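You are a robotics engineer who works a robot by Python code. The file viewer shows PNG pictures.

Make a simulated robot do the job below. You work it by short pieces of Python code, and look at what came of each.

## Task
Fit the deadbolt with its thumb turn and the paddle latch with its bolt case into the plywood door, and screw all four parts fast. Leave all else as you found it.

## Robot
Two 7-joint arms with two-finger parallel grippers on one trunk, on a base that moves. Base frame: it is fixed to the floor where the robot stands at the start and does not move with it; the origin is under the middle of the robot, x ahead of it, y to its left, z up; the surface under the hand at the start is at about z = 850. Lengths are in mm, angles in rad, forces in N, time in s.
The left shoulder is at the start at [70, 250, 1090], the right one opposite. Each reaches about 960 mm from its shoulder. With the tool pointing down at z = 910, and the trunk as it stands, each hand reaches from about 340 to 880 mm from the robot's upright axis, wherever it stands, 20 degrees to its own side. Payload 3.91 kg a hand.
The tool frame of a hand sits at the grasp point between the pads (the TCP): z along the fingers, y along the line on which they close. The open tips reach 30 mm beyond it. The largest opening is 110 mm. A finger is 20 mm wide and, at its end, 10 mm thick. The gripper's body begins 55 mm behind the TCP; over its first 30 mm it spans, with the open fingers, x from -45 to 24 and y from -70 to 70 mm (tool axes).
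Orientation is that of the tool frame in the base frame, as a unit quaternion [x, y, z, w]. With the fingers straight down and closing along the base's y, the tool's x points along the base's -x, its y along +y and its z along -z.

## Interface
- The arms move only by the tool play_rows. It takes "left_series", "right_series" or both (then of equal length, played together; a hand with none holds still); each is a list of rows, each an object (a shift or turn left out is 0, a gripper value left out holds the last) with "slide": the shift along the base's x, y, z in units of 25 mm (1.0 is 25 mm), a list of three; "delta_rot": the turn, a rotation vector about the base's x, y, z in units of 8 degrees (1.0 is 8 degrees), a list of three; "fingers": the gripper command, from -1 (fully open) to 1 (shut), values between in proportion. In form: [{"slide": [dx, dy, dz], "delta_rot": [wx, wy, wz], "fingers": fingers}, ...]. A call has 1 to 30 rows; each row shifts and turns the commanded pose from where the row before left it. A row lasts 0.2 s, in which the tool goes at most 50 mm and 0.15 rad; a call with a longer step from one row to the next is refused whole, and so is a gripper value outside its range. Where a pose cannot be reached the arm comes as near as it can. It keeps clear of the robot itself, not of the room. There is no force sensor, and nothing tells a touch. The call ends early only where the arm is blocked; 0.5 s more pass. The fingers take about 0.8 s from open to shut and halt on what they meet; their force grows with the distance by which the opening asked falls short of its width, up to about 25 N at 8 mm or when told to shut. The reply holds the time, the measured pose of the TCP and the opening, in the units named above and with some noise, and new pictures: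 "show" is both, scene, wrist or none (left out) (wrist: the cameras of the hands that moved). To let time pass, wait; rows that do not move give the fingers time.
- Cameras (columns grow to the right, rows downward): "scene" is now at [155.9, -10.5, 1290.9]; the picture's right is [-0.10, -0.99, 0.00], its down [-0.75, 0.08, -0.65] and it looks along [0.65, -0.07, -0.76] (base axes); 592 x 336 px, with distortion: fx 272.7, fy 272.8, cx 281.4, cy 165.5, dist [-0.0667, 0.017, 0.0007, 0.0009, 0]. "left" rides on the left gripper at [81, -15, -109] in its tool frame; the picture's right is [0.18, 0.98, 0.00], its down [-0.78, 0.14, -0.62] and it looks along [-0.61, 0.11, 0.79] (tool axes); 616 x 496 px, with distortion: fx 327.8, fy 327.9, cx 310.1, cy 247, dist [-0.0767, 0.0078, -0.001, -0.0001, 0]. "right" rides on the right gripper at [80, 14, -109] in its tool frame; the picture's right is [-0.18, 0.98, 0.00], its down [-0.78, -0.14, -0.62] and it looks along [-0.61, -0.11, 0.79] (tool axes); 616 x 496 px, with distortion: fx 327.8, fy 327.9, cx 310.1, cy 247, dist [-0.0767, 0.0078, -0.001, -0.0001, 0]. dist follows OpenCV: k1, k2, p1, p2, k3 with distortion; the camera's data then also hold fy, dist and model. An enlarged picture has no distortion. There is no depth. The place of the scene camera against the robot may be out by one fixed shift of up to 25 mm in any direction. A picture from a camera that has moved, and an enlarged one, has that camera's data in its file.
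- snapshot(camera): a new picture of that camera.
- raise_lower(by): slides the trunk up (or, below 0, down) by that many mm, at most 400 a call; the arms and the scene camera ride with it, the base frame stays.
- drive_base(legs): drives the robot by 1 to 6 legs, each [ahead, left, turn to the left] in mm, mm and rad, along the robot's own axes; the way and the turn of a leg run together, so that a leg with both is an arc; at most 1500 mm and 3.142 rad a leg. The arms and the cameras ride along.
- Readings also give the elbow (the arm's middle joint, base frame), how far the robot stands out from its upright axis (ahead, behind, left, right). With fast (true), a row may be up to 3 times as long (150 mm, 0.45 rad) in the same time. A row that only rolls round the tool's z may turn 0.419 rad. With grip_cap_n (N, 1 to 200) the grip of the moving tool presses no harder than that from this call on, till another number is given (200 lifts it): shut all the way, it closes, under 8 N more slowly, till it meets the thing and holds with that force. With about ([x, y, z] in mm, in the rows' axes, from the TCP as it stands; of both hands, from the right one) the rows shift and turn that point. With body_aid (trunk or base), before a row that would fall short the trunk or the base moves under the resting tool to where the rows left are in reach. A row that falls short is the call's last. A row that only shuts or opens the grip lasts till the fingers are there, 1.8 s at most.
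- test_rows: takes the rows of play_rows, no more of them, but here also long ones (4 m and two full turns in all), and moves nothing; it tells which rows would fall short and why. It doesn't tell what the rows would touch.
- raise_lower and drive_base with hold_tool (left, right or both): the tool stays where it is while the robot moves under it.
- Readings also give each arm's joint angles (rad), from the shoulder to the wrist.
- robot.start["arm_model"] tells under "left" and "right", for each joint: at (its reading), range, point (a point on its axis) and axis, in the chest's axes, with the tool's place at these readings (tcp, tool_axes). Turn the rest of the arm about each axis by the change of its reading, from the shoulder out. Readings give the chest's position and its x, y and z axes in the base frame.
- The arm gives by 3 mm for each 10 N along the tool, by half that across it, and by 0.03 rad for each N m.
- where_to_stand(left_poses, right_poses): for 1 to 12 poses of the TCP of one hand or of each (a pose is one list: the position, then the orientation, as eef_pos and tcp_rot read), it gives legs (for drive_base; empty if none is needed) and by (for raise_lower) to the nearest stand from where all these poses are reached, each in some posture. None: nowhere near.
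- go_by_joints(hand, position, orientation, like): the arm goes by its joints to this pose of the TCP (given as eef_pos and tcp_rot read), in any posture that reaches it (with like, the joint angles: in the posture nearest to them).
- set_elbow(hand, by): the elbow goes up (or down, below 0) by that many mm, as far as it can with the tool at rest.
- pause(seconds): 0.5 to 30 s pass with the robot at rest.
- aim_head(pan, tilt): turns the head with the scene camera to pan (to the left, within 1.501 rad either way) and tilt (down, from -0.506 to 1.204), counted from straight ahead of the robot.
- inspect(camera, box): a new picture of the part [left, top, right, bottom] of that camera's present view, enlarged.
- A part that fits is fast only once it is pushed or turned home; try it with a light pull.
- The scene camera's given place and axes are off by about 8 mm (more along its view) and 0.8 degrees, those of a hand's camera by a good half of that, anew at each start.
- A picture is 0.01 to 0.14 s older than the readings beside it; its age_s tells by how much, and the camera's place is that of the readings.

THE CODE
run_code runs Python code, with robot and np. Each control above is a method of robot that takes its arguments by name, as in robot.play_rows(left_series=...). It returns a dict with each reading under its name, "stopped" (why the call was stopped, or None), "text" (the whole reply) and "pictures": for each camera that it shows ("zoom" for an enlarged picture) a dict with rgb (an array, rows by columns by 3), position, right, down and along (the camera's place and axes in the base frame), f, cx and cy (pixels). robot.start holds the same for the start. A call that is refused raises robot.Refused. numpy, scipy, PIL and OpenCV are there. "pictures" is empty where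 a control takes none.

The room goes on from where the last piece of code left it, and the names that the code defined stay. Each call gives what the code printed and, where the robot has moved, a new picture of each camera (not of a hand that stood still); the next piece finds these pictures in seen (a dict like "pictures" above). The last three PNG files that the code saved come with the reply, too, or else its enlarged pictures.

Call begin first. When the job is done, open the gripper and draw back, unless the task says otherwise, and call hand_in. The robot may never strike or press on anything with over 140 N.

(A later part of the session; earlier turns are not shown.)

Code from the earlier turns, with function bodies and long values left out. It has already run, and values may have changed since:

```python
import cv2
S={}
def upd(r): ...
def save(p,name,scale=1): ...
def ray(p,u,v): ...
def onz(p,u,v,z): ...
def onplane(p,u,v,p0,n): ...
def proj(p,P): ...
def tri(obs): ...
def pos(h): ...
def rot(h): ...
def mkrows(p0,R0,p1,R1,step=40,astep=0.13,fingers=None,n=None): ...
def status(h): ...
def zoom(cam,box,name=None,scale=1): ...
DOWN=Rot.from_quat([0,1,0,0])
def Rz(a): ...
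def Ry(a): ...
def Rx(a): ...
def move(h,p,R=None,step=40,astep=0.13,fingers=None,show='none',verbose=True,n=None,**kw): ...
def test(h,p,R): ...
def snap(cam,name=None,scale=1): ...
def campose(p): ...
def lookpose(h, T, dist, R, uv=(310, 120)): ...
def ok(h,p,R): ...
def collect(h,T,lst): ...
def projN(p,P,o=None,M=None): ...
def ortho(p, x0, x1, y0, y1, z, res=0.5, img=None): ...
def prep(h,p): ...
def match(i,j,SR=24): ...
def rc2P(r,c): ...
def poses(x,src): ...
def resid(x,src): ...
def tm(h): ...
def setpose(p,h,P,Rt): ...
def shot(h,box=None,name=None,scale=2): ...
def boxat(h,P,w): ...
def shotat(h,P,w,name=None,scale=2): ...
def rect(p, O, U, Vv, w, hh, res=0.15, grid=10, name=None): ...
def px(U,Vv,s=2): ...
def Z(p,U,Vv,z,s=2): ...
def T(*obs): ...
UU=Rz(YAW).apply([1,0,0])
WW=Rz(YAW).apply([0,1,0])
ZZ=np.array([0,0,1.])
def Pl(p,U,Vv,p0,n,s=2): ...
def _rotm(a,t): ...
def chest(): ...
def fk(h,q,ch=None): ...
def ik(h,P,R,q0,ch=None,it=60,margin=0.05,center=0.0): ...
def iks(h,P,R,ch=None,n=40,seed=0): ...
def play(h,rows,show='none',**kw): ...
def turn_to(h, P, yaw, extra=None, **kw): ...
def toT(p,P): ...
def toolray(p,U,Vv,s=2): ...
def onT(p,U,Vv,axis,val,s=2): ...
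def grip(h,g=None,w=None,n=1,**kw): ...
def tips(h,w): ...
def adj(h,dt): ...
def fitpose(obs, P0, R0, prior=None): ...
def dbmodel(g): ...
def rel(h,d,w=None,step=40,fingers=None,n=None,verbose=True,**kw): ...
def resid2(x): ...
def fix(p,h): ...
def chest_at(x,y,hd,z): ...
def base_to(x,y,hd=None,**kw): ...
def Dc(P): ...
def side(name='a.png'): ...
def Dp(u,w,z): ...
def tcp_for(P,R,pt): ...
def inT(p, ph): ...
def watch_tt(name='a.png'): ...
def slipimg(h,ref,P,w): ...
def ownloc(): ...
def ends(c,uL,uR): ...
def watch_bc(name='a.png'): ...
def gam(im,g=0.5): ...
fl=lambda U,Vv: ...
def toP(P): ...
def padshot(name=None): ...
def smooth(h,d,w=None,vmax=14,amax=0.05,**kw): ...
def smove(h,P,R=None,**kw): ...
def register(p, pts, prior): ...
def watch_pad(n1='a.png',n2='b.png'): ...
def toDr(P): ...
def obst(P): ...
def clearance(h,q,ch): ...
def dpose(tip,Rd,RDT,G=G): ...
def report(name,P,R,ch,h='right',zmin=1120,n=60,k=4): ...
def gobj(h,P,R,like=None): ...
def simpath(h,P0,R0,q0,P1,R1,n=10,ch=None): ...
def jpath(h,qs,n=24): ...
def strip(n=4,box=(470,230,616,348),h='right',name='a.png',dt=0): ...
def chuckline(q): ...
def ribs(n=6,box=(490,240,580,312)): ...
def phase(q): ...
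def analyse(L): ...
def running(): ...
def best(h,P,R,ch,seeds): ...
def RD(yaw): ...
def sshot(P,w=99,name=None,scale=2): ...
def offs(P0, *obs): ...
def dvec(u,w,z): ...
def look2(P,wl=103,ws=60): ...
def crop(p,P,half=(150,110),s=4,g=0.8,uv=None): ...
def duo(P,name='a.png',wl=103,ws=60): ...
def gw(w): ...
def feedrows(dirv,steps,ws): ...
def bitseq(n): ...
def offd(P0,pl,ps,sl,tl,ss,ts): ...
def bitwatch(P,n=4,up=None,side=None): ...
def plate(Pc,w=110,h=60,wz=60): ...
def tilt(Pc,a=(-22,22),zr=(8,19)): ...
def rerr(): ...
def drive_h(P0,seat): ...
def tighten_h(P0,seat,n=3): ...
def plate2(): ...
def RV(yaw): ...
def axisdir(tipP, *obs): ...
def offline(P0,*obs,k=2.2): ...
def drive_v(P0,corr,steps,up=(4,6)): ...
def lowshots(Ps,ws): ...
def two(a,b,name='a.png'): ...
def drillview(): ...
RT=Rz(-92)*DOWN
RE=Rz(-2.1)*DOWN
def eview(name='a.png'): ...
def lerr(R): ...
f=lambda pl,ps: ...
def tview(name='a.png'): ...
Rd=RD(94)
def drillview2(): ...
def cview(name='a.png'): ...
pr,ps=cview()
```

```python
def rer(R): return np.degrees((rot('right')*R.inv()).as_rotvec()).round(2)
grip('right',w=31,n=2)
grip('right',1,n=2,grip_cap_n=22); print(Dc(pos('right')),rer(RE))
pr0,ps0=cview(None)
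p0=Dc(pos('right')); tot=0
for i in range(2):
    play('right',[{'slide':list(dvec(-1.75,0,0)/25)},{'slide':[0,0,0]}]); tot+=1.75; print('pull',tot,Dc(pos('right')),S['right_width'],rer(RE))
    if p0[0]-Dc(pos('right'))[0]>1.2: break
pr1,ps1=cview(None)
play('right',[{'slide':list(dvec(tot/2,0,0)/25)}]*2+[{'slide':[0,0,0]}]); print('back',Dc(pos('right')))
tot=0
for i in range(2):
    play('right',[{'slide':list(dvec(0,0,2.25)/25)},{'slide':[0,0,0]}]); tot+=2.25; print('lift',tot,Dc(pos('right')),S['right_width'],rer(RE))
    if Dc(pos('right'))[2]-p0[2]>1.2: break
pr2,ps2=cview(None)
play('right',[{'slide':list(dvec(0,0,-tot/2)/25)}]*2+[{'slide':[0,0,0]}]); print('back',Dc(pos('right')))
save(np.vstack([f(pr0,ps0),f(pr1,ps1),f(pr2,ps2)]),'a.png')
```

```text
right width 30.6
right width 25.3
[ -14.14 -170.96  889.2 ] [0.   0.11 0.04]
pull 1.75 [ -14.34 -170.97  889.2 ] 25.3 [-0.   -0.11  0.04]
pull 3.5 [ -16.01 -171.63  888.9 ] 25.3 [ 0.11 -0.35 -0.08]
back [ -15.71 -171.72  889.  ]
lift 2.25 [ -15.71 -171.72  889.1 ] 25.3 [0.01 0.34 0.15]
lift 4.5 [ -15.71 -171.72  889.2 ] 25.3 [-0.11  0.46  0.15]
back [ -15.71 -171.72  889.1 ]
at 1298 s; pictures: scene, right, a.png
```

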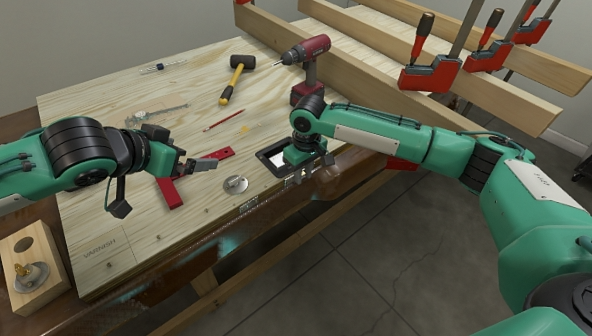

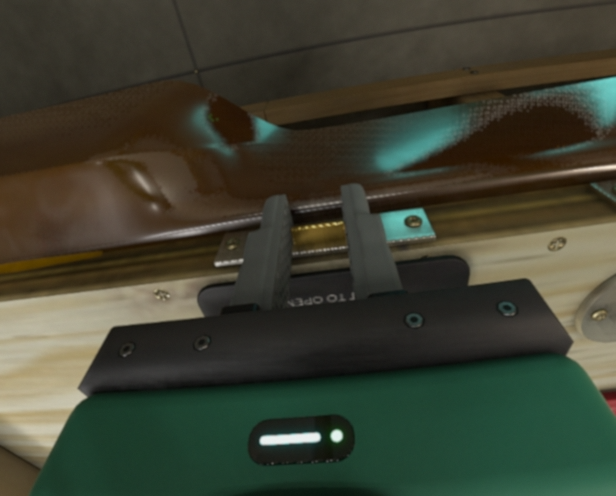

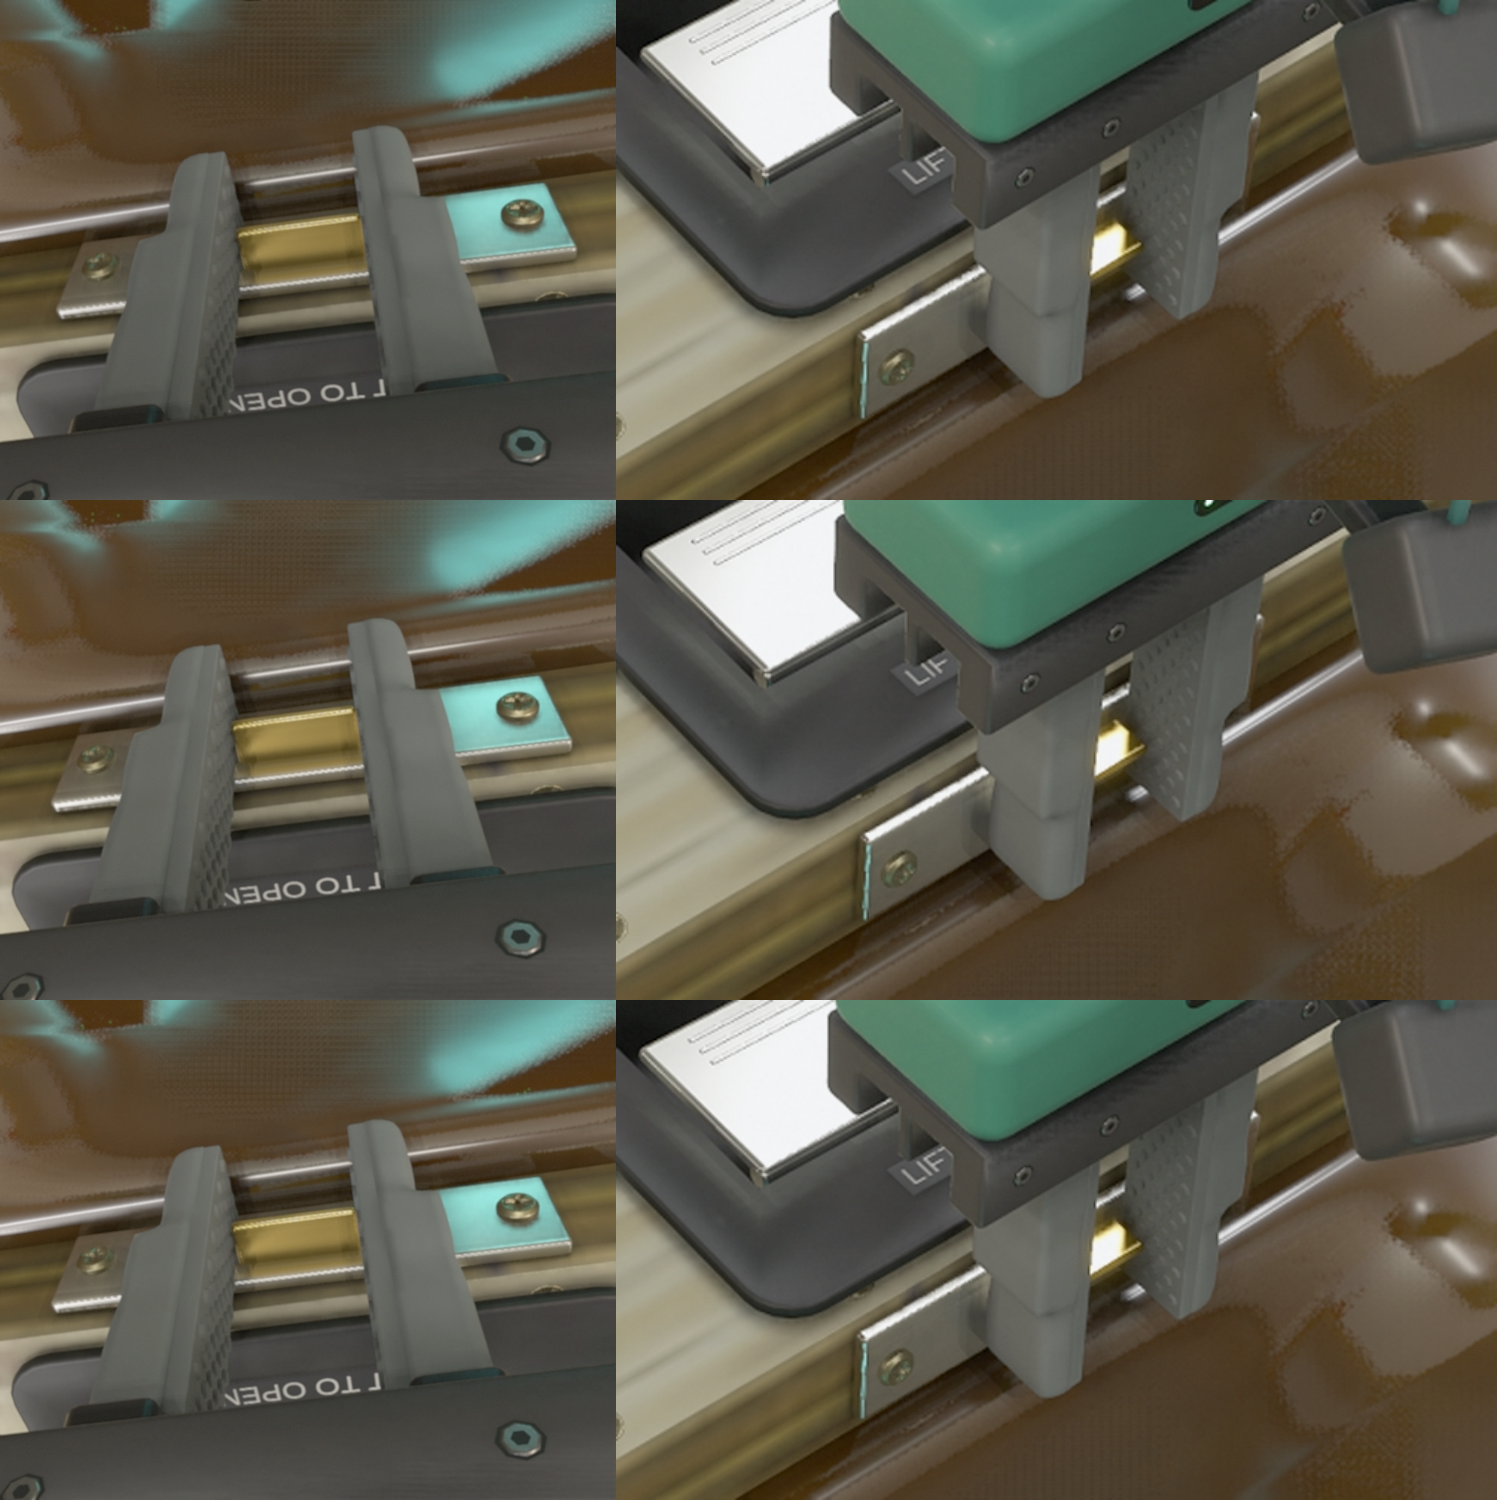

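```python
grip('right',w=46,n=3)
smove('right',Dp(-22,-170.7,892),RE,vmax=5)
smove('right',Dp(-22,-170.7,985),RE,vmax=14)
RQ=Rz(87.9)*DOWN
q=simpath('right',pos('right'),rot('right'),S['right_joint angles'],Dp(60,-160,985),RQ,ch=chest())
q=simpath('right',Dp(60,-160,985),RQ,q,Dp(116.5,-150,916),RQ,ch=chest())
p,Rm,pts,_=fk('right',q,chest()); print([np.round(x) for x in pts])
```

```text
right width 46.3
right at [ 326.8 -872.4  891.5] w 46.3
right at [ 326.2 -875.2  986.7] w 46.3
end q [ 1.21  0.76 -1.18  1.49  1.3  -1.68 -1.12] elbow [  63. -997. 1139.] min clear 99 margin 0.28
end q [ 1.18  0.6  -1.22  1.21  1.23 -1.56 -1.22] elbow [ 107. -954. 1115.] min clear 30 margin 0.34
[array([-132., -600., 1240.]), array([-150., -673., 1240.]), array([ -78., -761., 1202.]), array([ 107., -954., 1115.]), array([ 226., -936., 1108.]), array([ 465., -858., 1106.]), array([ 465., -858., 1051.])]
at 1303 s; pictures: scene, right
```

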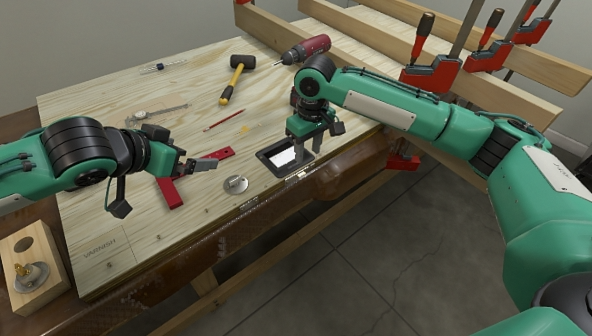

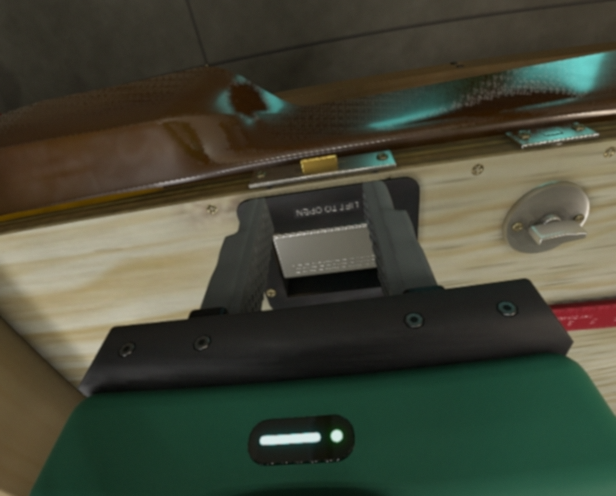

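```python
grip('right',w=28,n=2)
smove('right',Dp(60,-155,985),RQ,vmax=14,amax=0.09)
smove('right',Dp(116.5,-150,950),RQ,vmax=10)
smove('right',Dp(116.5,-150,925),RQ,vmax=6); print(Dc(pos('right')),S['right_elbow'])
def pview(name='a.png'):
    pr=shotat('right',Dp(116,-150,888),240); ps=sshot(Dp(112,-150,890),60)
    if name: two(gam(pr['rgb'],0.6),gam(ps['rgb'],0.7),name)
    return pr,ps
pr,ps=pview()
```

```text
right width 28.6
right at [ 408.7 -860.2  983.3] w 28.6
right at [ 464.5 -860.5  950.1] w 28.6
right at [ 464.9 -856.4  924.4] w 28.6
[ 116.29 -148.1   924.4 ] [104.9, -956.9, 1120.9]
at 1316 s; pictures: scene, right, a.png
```

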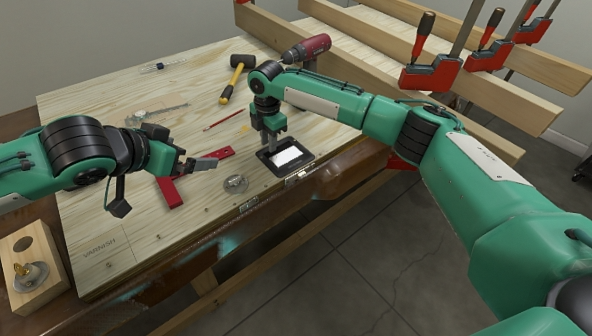

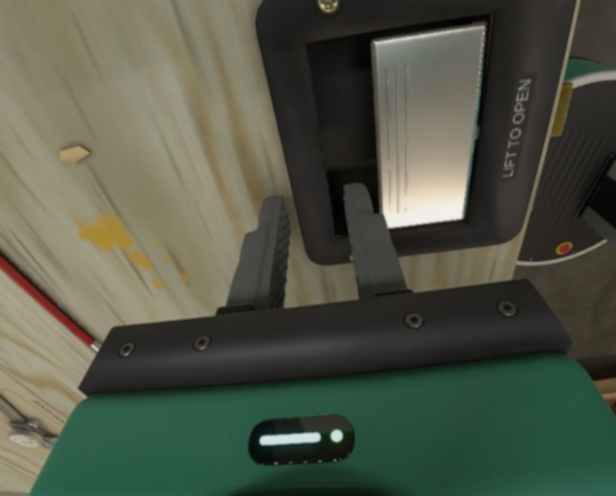

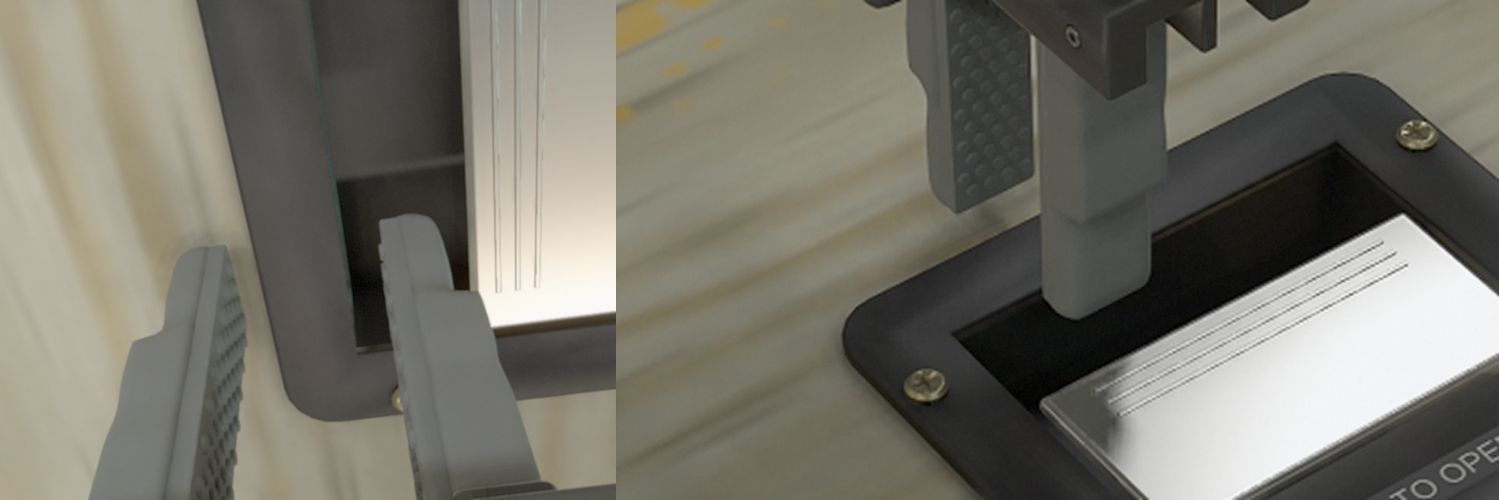

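```python
play('right',[{'slide':list(dvec(0.5,0,-2.5)/25)}]*2+[{'slide':[0,0,0]}]); print(Dc(pos('right')))
for i in range(4):
    if pos('right')[2]<915.8: break
    play('right',[{'slide':list(dvec(0,0,-1.5)/25)},{'slide':[0,0,0]}]); print(Dc(pos('right')),rer(RQ))
grip('right',1,n=3,grip_cap_n=20); print(Dc(pos('right')),rer(RQ))
pr0,ps0=pview(None)
z0=pos('right')[2]; tot=0
for i in range(3):
    play('right',[{'slide':list(dvec(0,0,1.8)/25)},{'slide':[0,0,0]}]); tot+=1.8; print('lift',tot,Dc(pos('right')),S['right_width'],rer(RQ))
    if pos('right')[2]-z0>2: break
pr1,ps1=pview(None)
play('right',[{'slide':list(dvec(0,0,-(tot-1)/2)/25)}]*2+[{'slide':[0,0,0]}]); print('back',Dc(pos('right')))
save(np.vstack([f(pr0,ps0),f(pr1,ps1)]),'a.png')
```

```text
[ 117.74 -149.35  920.2 ]
[ 118.9 -148.3  917.2] [ 0.08 -0.24 -0.01]
[ 118.49 -148.02  916.4 ] [ 0.08 -0.24 -0.01]
[ 117.48 -147.76  915.1 ] [ 0.08 -0.24 -0.01]
right width 17.8
[ 119.91 -148.47  915.4 ] [ 0.24 -0.25 -0.01]
lift 1.8 [ 119.91 -148.57  915.5 ] 17.8 [ 0.32 -0.33 -0.01]
lift 3.6 [ 119.91 -148.57  915.6 ] 17.8 [ 0.32 -0.17 -0.01]
lift 5.4 [ 119.91 -148.57  915.6 ] 17.8 [ 0.32 -0.33 -0.01]
back [ 119.91 -148.57  915.6 ]
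at 1322 s; pictures: scene, right, a.png
```

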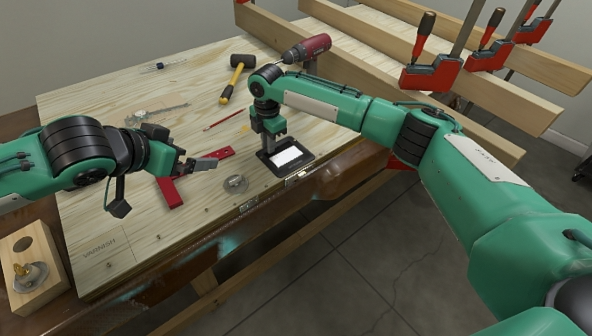

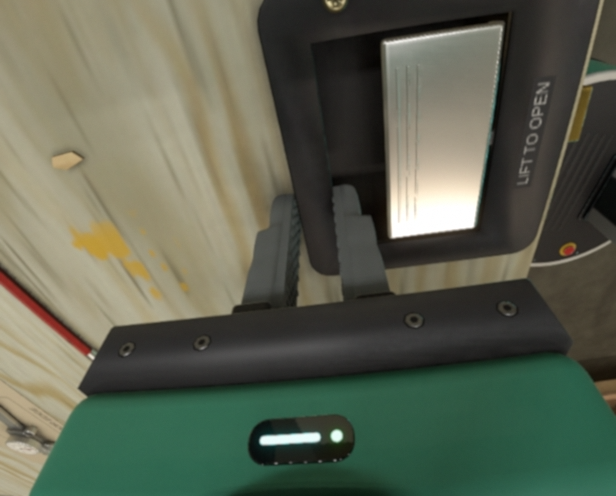

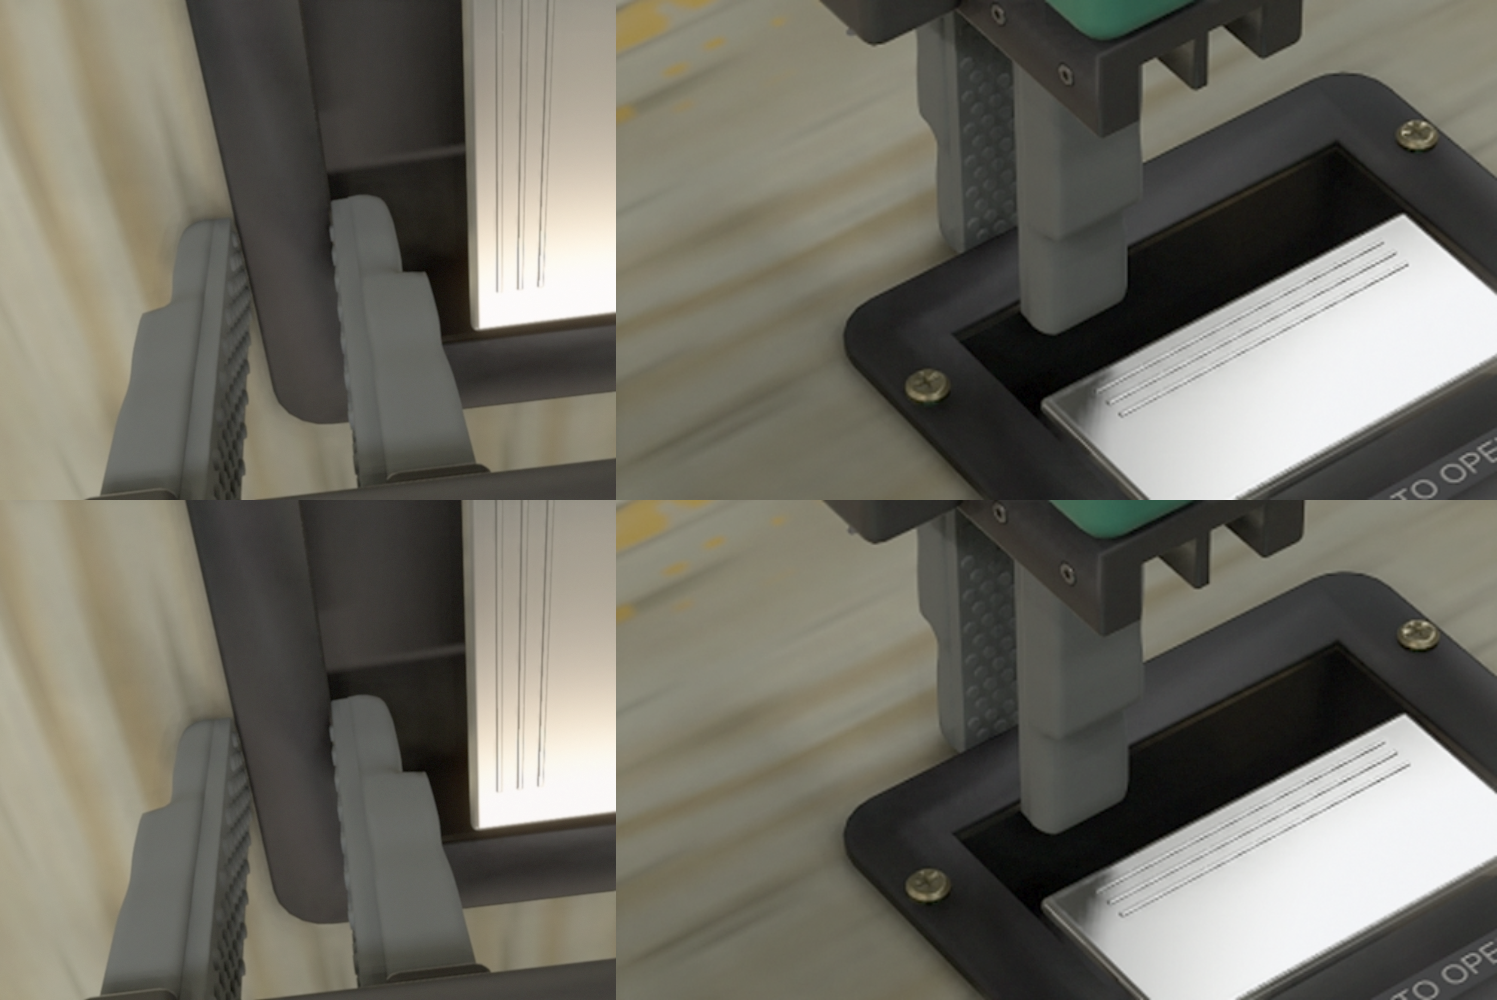

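```python
grip('right',w=28,n=3)
smooth('right',dvec(0,0,35),vmax=8)
smove('right',Dp(60,-155,1000),RQ,vmax=14)
RPk=Rz(45)*Ry(-20)*DOWN
q=simpath('right',pos('right'),rot('right'),S['right_joint angles'],np.array([300,-900,1100.]),RPk,ch=chest())
smove('right',(300,-900,1100.),RPk,vmax=16,amax=0.08); print(S['right_elbow'])
grip('right',-1,n=2)
q=simpath('left',pos('left'),rot('left'),S['left_joint angles'],np.array([338,-400,1170.]),Rz(-55)*Ry(-30)*DOWN,ch=chest())
```

```text
right width 28.0
right at [ 467.  -856.9  952.6] w 28.0
right at [ 405.7 -862.8  998.6] w 28.0
end q [ 1.12  1.17 -0.91  1.87  1.61 -1.53 -0.38] elbow [  -83. -1062.  1176.] min clear 102 margin 0.31
right at [ 300.7 -898.  1100. ] w 28.0
[-79.1, -1062.5, 1178.0]
right width 109.9
end q [ 1.77  0.92 -1.49  2.3   1.49 -1.27  0.72] elbow [ 292.   46. 1293.] min clear 179 margin 0.21
at 1332 s; pictures: scene, right
```

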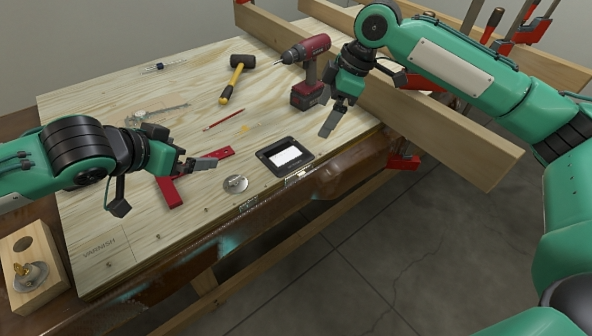

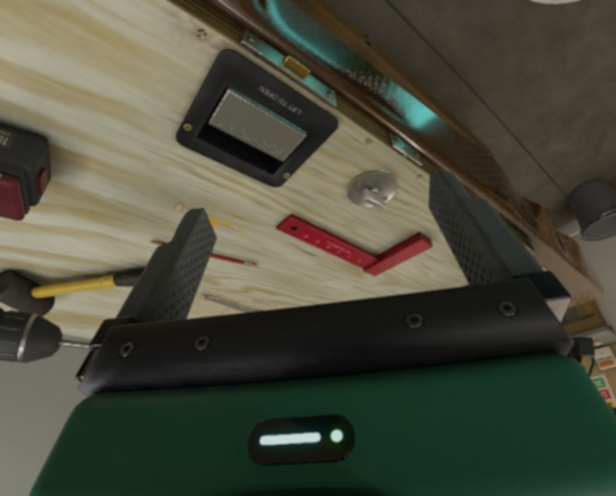

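```python
smove('left',(330,-440,1170.),Rz(-55)*Ry(-30)*DOWN,vmax=18,amax=0.08); print(S['left_elbow'])
a=gam(rect(sshot(Dp(-3,-1,866),60),Dp(-3,-1,866),-WW,ZZ,110,60,res=0.15,grid=0),0.7)
b=gam(rect(sshot(Dp(-3,-170,866),70),Dp(-3,-170,866),-WW,ZZ,130,60,res=0.15,grid=0),0.7)
c=gam(sshot(Dp(45,-100,885),150)['rgb'],0.8)
top=np.hstack([a,b]); c=cv2.resize(c,(top.shape[1],int(c.shape[0]*top.shape[1]/c.shape[1])),interpolation=cv2.INTER_CUBIC)
save(np.vstack([top,c]),'a.png')
print(tilt(Dp(-3,-1,866)))
p_start=robot.start['pictures']['scene']
r=robot.aim_head(pan=0.35,tilt=0.75); upd(r); pn=r['pictures']['scene']
save(np.vstack([cv2.resize(x['rgb'],None,fx=2,fy=2,interpolation=cv2.INTER_CUBIC) for x in (p_start,pn)]),'b.png')
```

```text
left at [ 330.4 -439.3 1170.6] w 109.7
[318.0, 7.0, 1300.9]
(np.float64(-2.0), np.float64(10.61))
at 1338 s; pictures: scene, left, a.png, b.png
```

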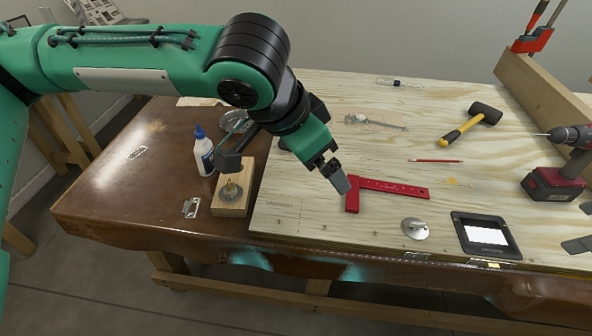

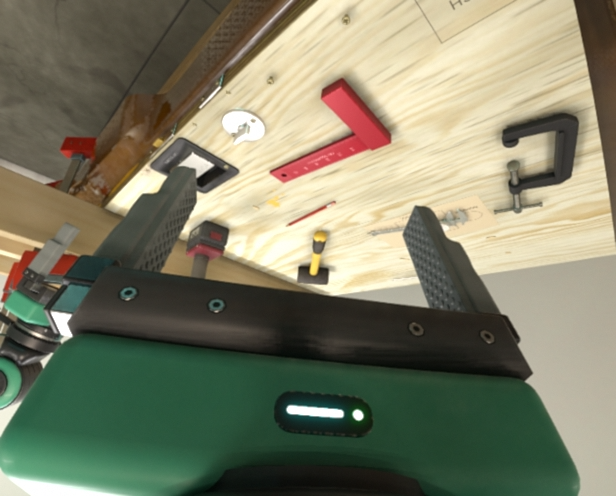

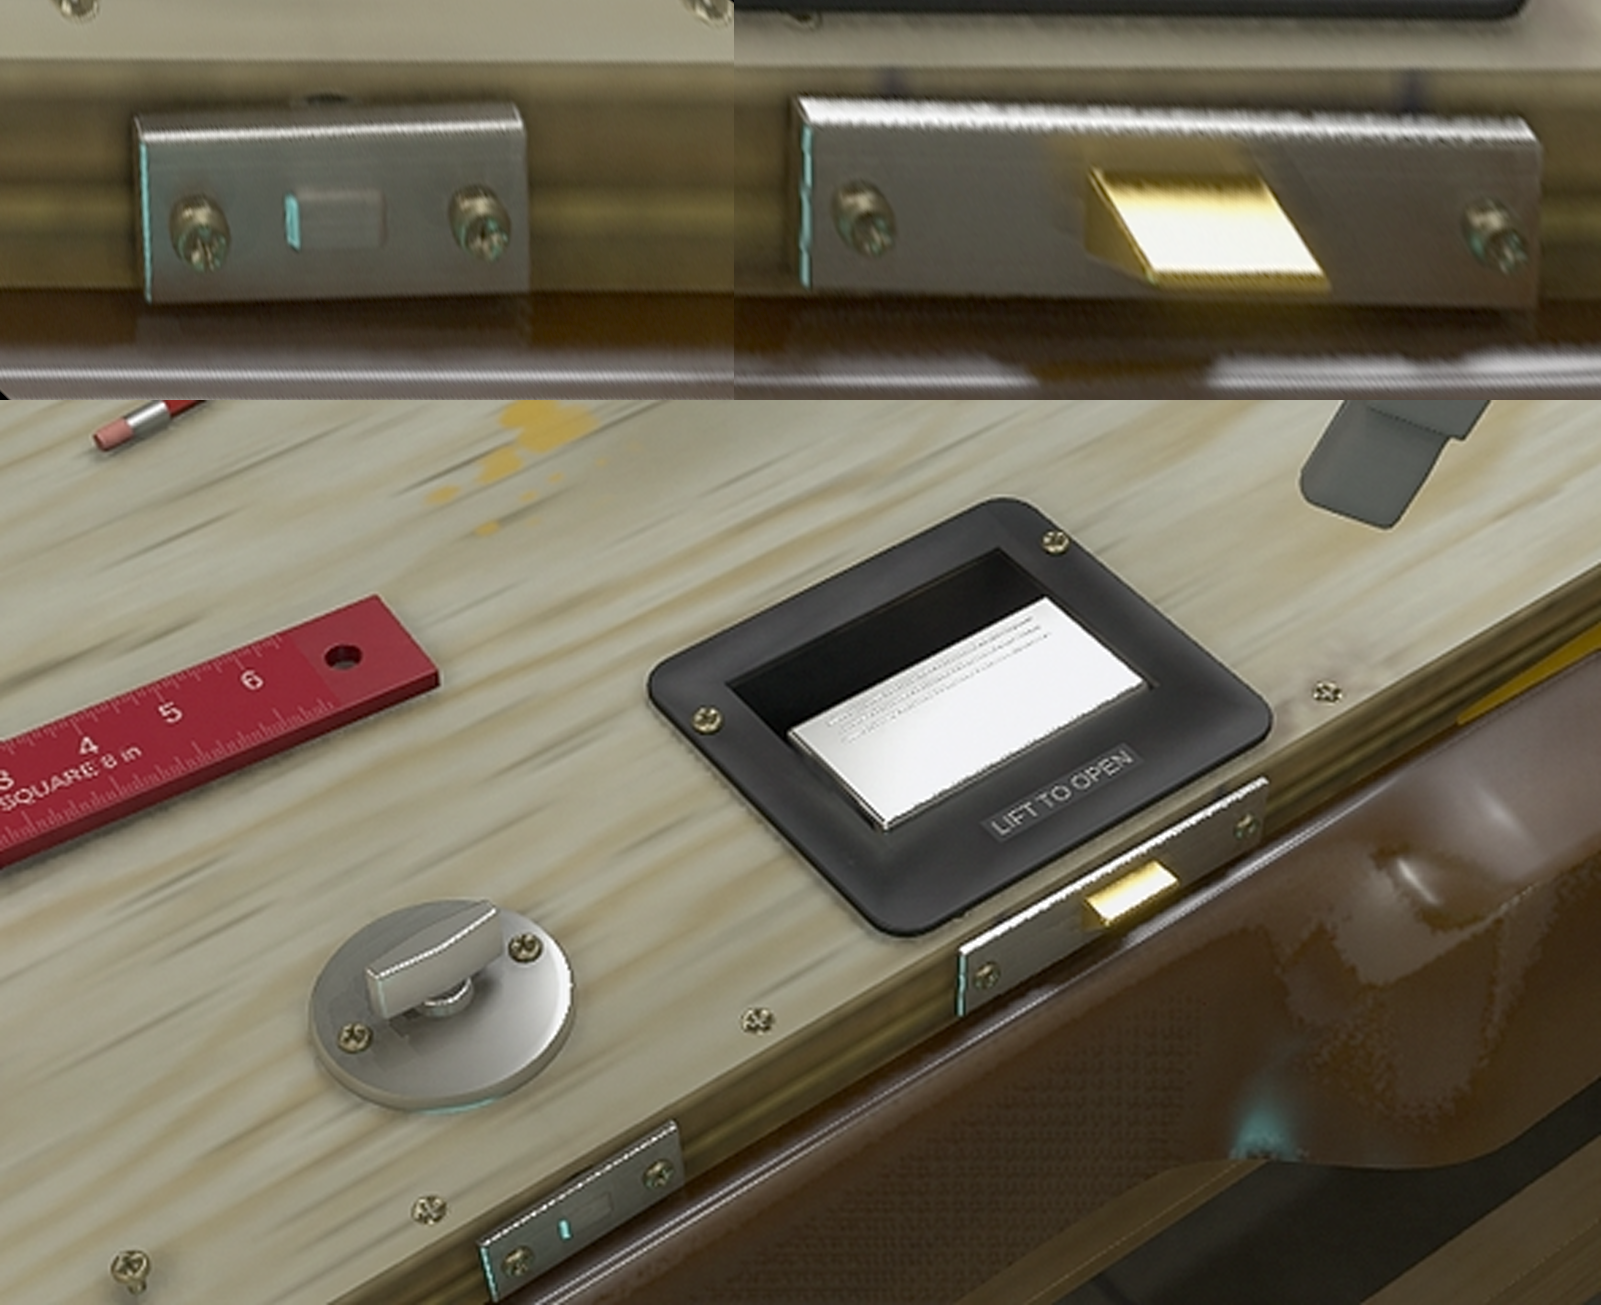

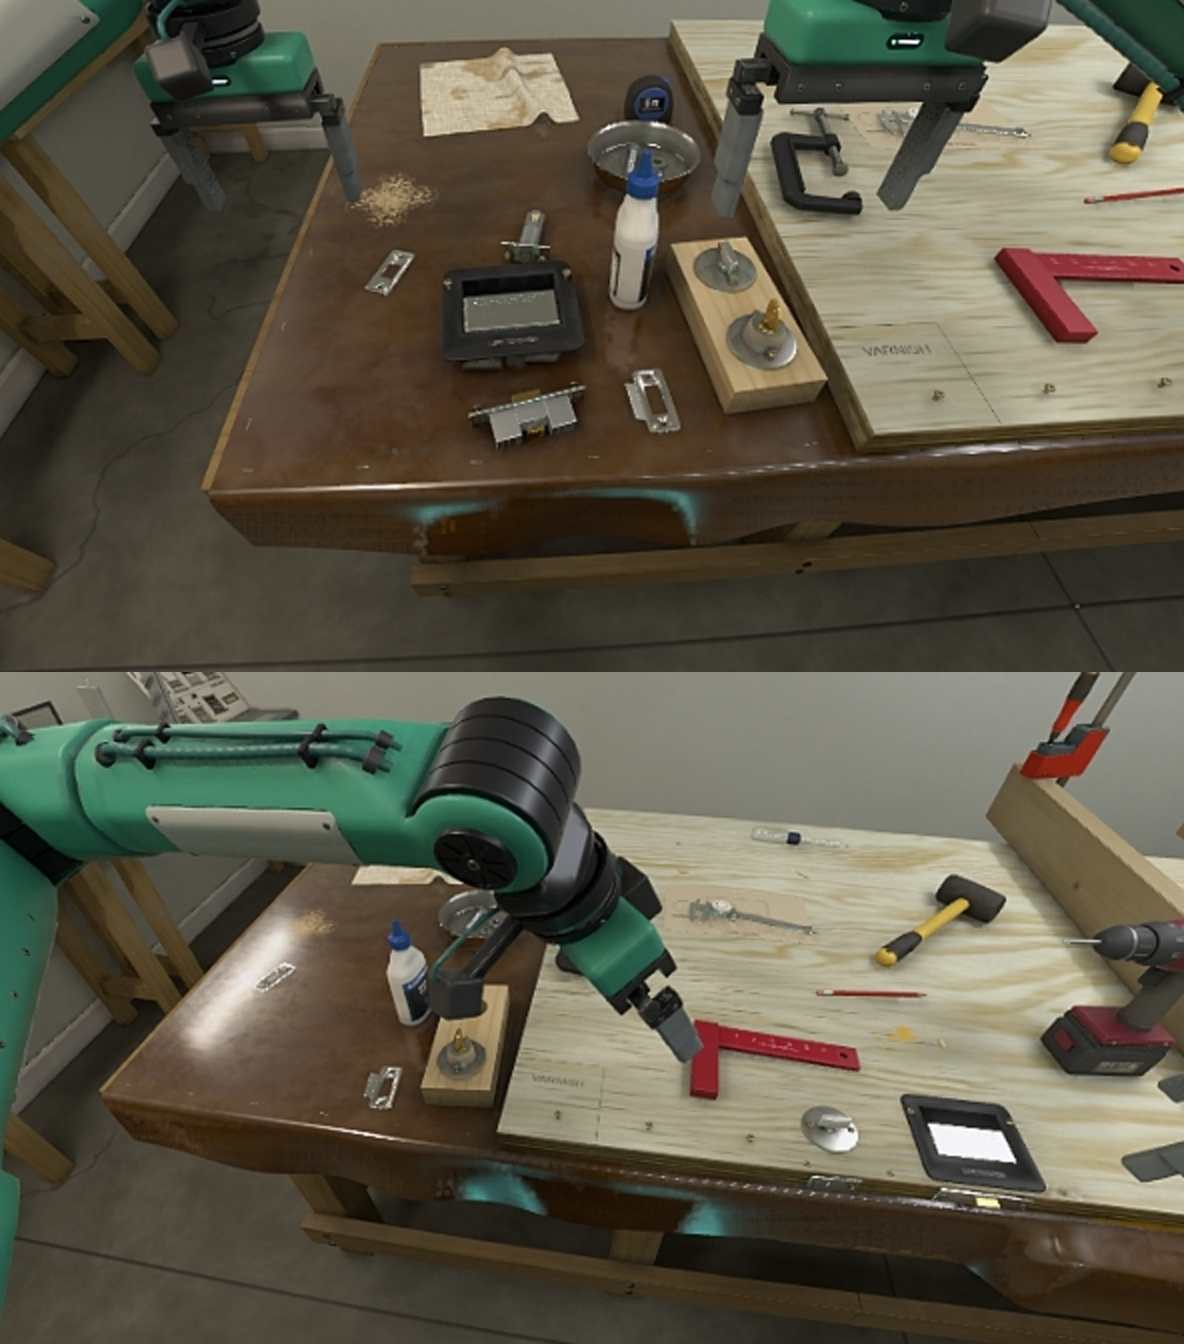

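```python
r=robot.aim_head(pan=-0.45,tilt=0.8); upd(r)
co=RT.apply([81,-15,-109]); print(co, co@UU, co@WW)
Pv=Dp(-5-co@UU,-35,950)
q=simpath('left',pos('left'),rot('left'),S['left_joint angles'],Pv+ZZ*80,RT,ch=chest())
smove('left',Pv+ZZ*80,RT,vmax=18,amax=0.08); print(S['left_elbow'])
smove('left',Pv,RT,vmax=12); print(S['left_elbow'])
ims=[gam(shotat('left',P,56)['rgb'],0.7) for P in (Dp(-4,19,866),Dp(-4,-22,866))]
save(np.hstack(ims),'a.png')
```

```text
[-12.16  81.47 109.  ] -15.24093125105198 80.95501228831176
end q [ 1.6  -0.18 -1.68  1.11  1.65 -1.48 -0.08] elbow [ 328. -372. 1250.] min clear 144 margin 0.22
left at [ 361.8 -739.2 1031.6] w 109.7
[330.1, -364.6, 1248.8]
left at [ 363.5 -738.8  949.8] w 109.7
[322.3, -371.6, 1202.7]
at 1350 s; pictures: scene, left, a.png
```

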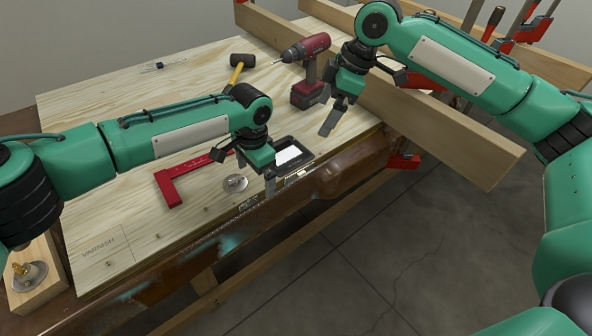

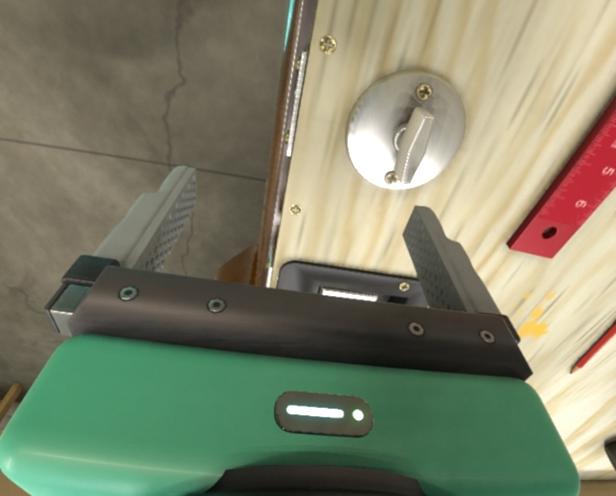

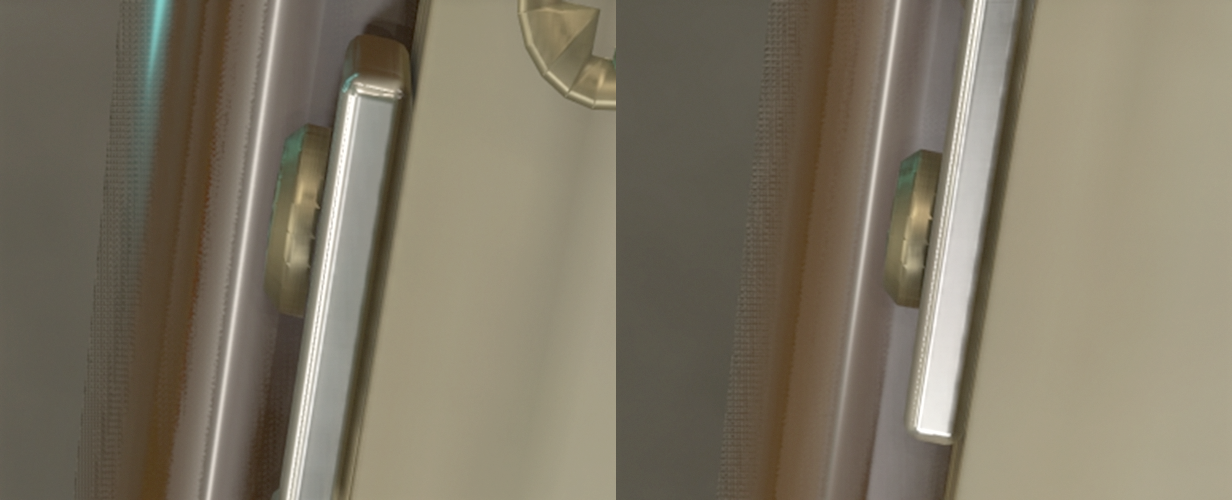

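```python
smove('left',Pv+ZZ*50,RT,vmax=14)
grip('left',w=76,n=2)
smove('left',Dp(-22,-1,1000),RE,vmax=14,amax=0.09); print(S['left_elbow'])
smove('left',Dp(-20,-1,935),RE,vmax=12)
smove('left',Dp(-19,-1,889),RE,vmax=10); print(Dc(pos('left')),S['left_elbow'])
smove('left',Dp(-13,-1,889),RE,vmax=3); print(Dc(pos('left')))
for i in range(4):
    if Dc(pos('left'))[0]>-10.6: break
    play('left',[{'slide':list(dvec(1.3,0,0)/25)},{'slide':[0,0,0]}]); print(Dc(pos('left')),lerr(RE))
pl,ps=eview(); print(tilt(Dp(-3,-1,866),a=(-14,22)))
```

```text
left at [ 364.5 -740.4 1000.3] w 109.7
left width 76.1
left at [ 331.8 -702.6  999.8] w 76.1
[343.6, -328.9, 1235.3]
left at [ 334.5 -706.3  935.9] w 76.1
left at [ 335.  -702.9  888.5] w 76.1
[-19.33   0.37 888.5 ] [335.4, -338.2, 1174.8]
left at [ 341.4 -705.7  887.8] w 76.1
[-12.83  -2.19 887.8 ]
[-11.97  -1.05 887.9 ] [ 0.22 -0.35  0.04]
[-10.25  -1.49 888.  ] [ 0.11 -0.35  0.04]
(np.float64(-2.15), np.float64(10.45))
at 1367 s; pictures: scene, left, a.png
```

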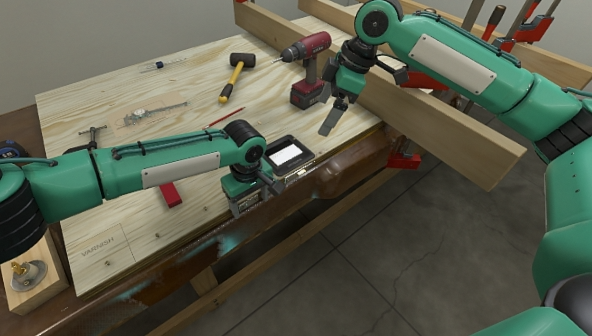

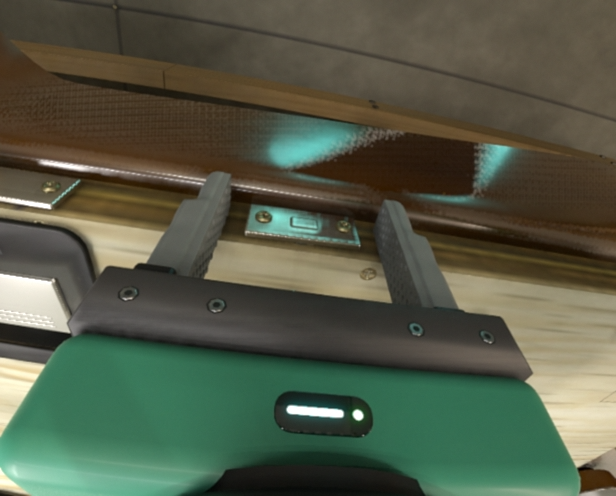

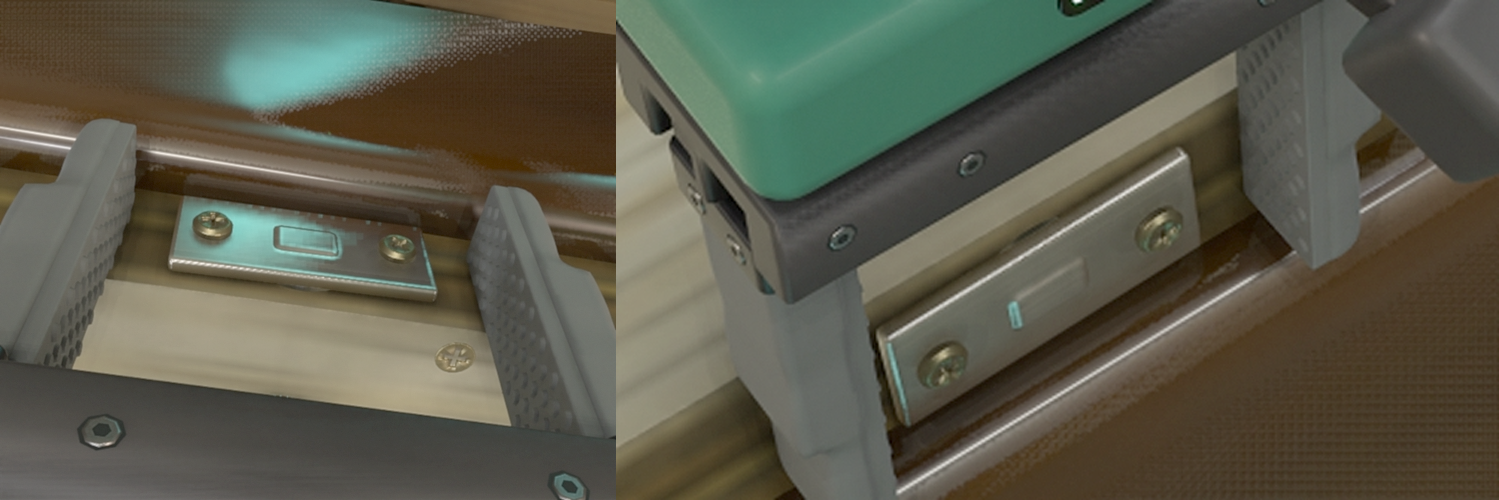

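```python
play('left',[{'slide':list(dvec(0.5,0,0)/25)},{'slide':[0,0,0]}])
grip('left',w=63,n=2)
grip('left',1,n=2,grip_cap_n=16); print(Dc(pos('left')),lerr(RE))
Pc_=Dp(-3,-1,866)
t=tilt(Pc_,a=(-10,22)); print('tilt',t)
if 54<S['left_width']<59:
    for i in range(2):
        need=float(np.clip(0.2-t[0],-2.5,2.5))
        if abs(need)<0.45: break
        ab=list(Dp(-10,-1,866)-pos('left'))
        play('left',[{'delta_rot':list(UU*(need/3)/8)}]*3+[{'slide':[0,0,0]}],about=ab); t=tilt(Pc_,a=(-10,22)); print('roll',need,lerr(RE),t)
grip('left',w=74,n=3)
print(tilt(Pc_,a=(-14,22)))
pl,ps=eview()
```

```text
left width 63.0
left width 56.7
[-10.76  -1.21 887.5 ] [ 0.22 -0.23 -0.08]
tilt (np.float64(1.1), np.float64(10.22))
roll -0.9000000000000001 [-0.46 -0.34 -0.08] (np.float64(0.33), np.float64(10.29))
left width 73.8
(np.float64(0.27), np.float64(10.27))
at 1371 s; pictures: scene, a.png
```

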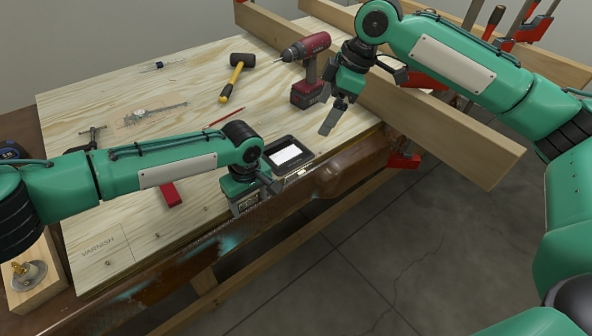

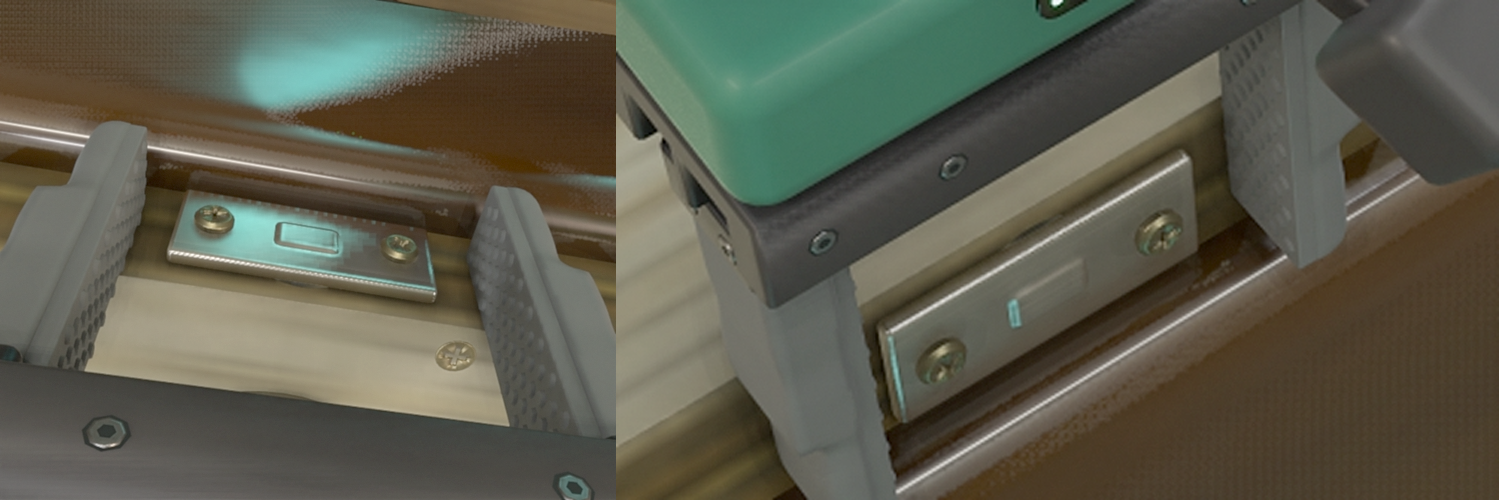

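```python
smove('left',Dp(-21,-1,890),RE,vmax=5)
smove('left',Dp(-21,-1,1000),RE,vmax=14)
smove('left',(330,-440,1170.),Rz(-55)*Ry(-30)*DOWN,vmax=18,amax=0.08); grip('left',-1,n=2)
co=RQ.apply([80,14,-109]); print(co@UU,co@WW)
Pv=Dp(-5-co@UU,-112,975)
q=simpath('right',pos('right'),rot('right'),S['right_joint angles'],Pv,RQ,ch=chest())
smove('right',Pv+ZZ*40,RQ,vmax=16,amax=0.08)
smove('right',Pv,RQ,vmax=12); print(S['right_elbow'])
ims=[gam(shotat('right',P,56)['rgb'],0.6) for P in (Dp(-4,-127,866),Dp(-4,-214,866))]
save(np.hstack(ims),'a.png')
```

```text
left at [ 334.4 -704.3  892.1] w 73.8
left at [ 332.2 -704.3  999.2] w 73.8
left at [ 330.8 -439.5 1169.2] w 73.8
left width 109.5
-13.901593060460709 -80.01715884972019
end q [ 1.19  0.81 -1.21  1.72  1.33 -1.69 -0.94] elbow [   44. -1008.  1127.] min clear 89 margin 0.32
right at [ 359.9 -816.5 1015.1] w 109.9
right at [ 358.  -816.6  975. ] w 109.9
[41.2, -1011.6, 1128.3]
at 1390 s; pictures: scene, right, left, a.png
```

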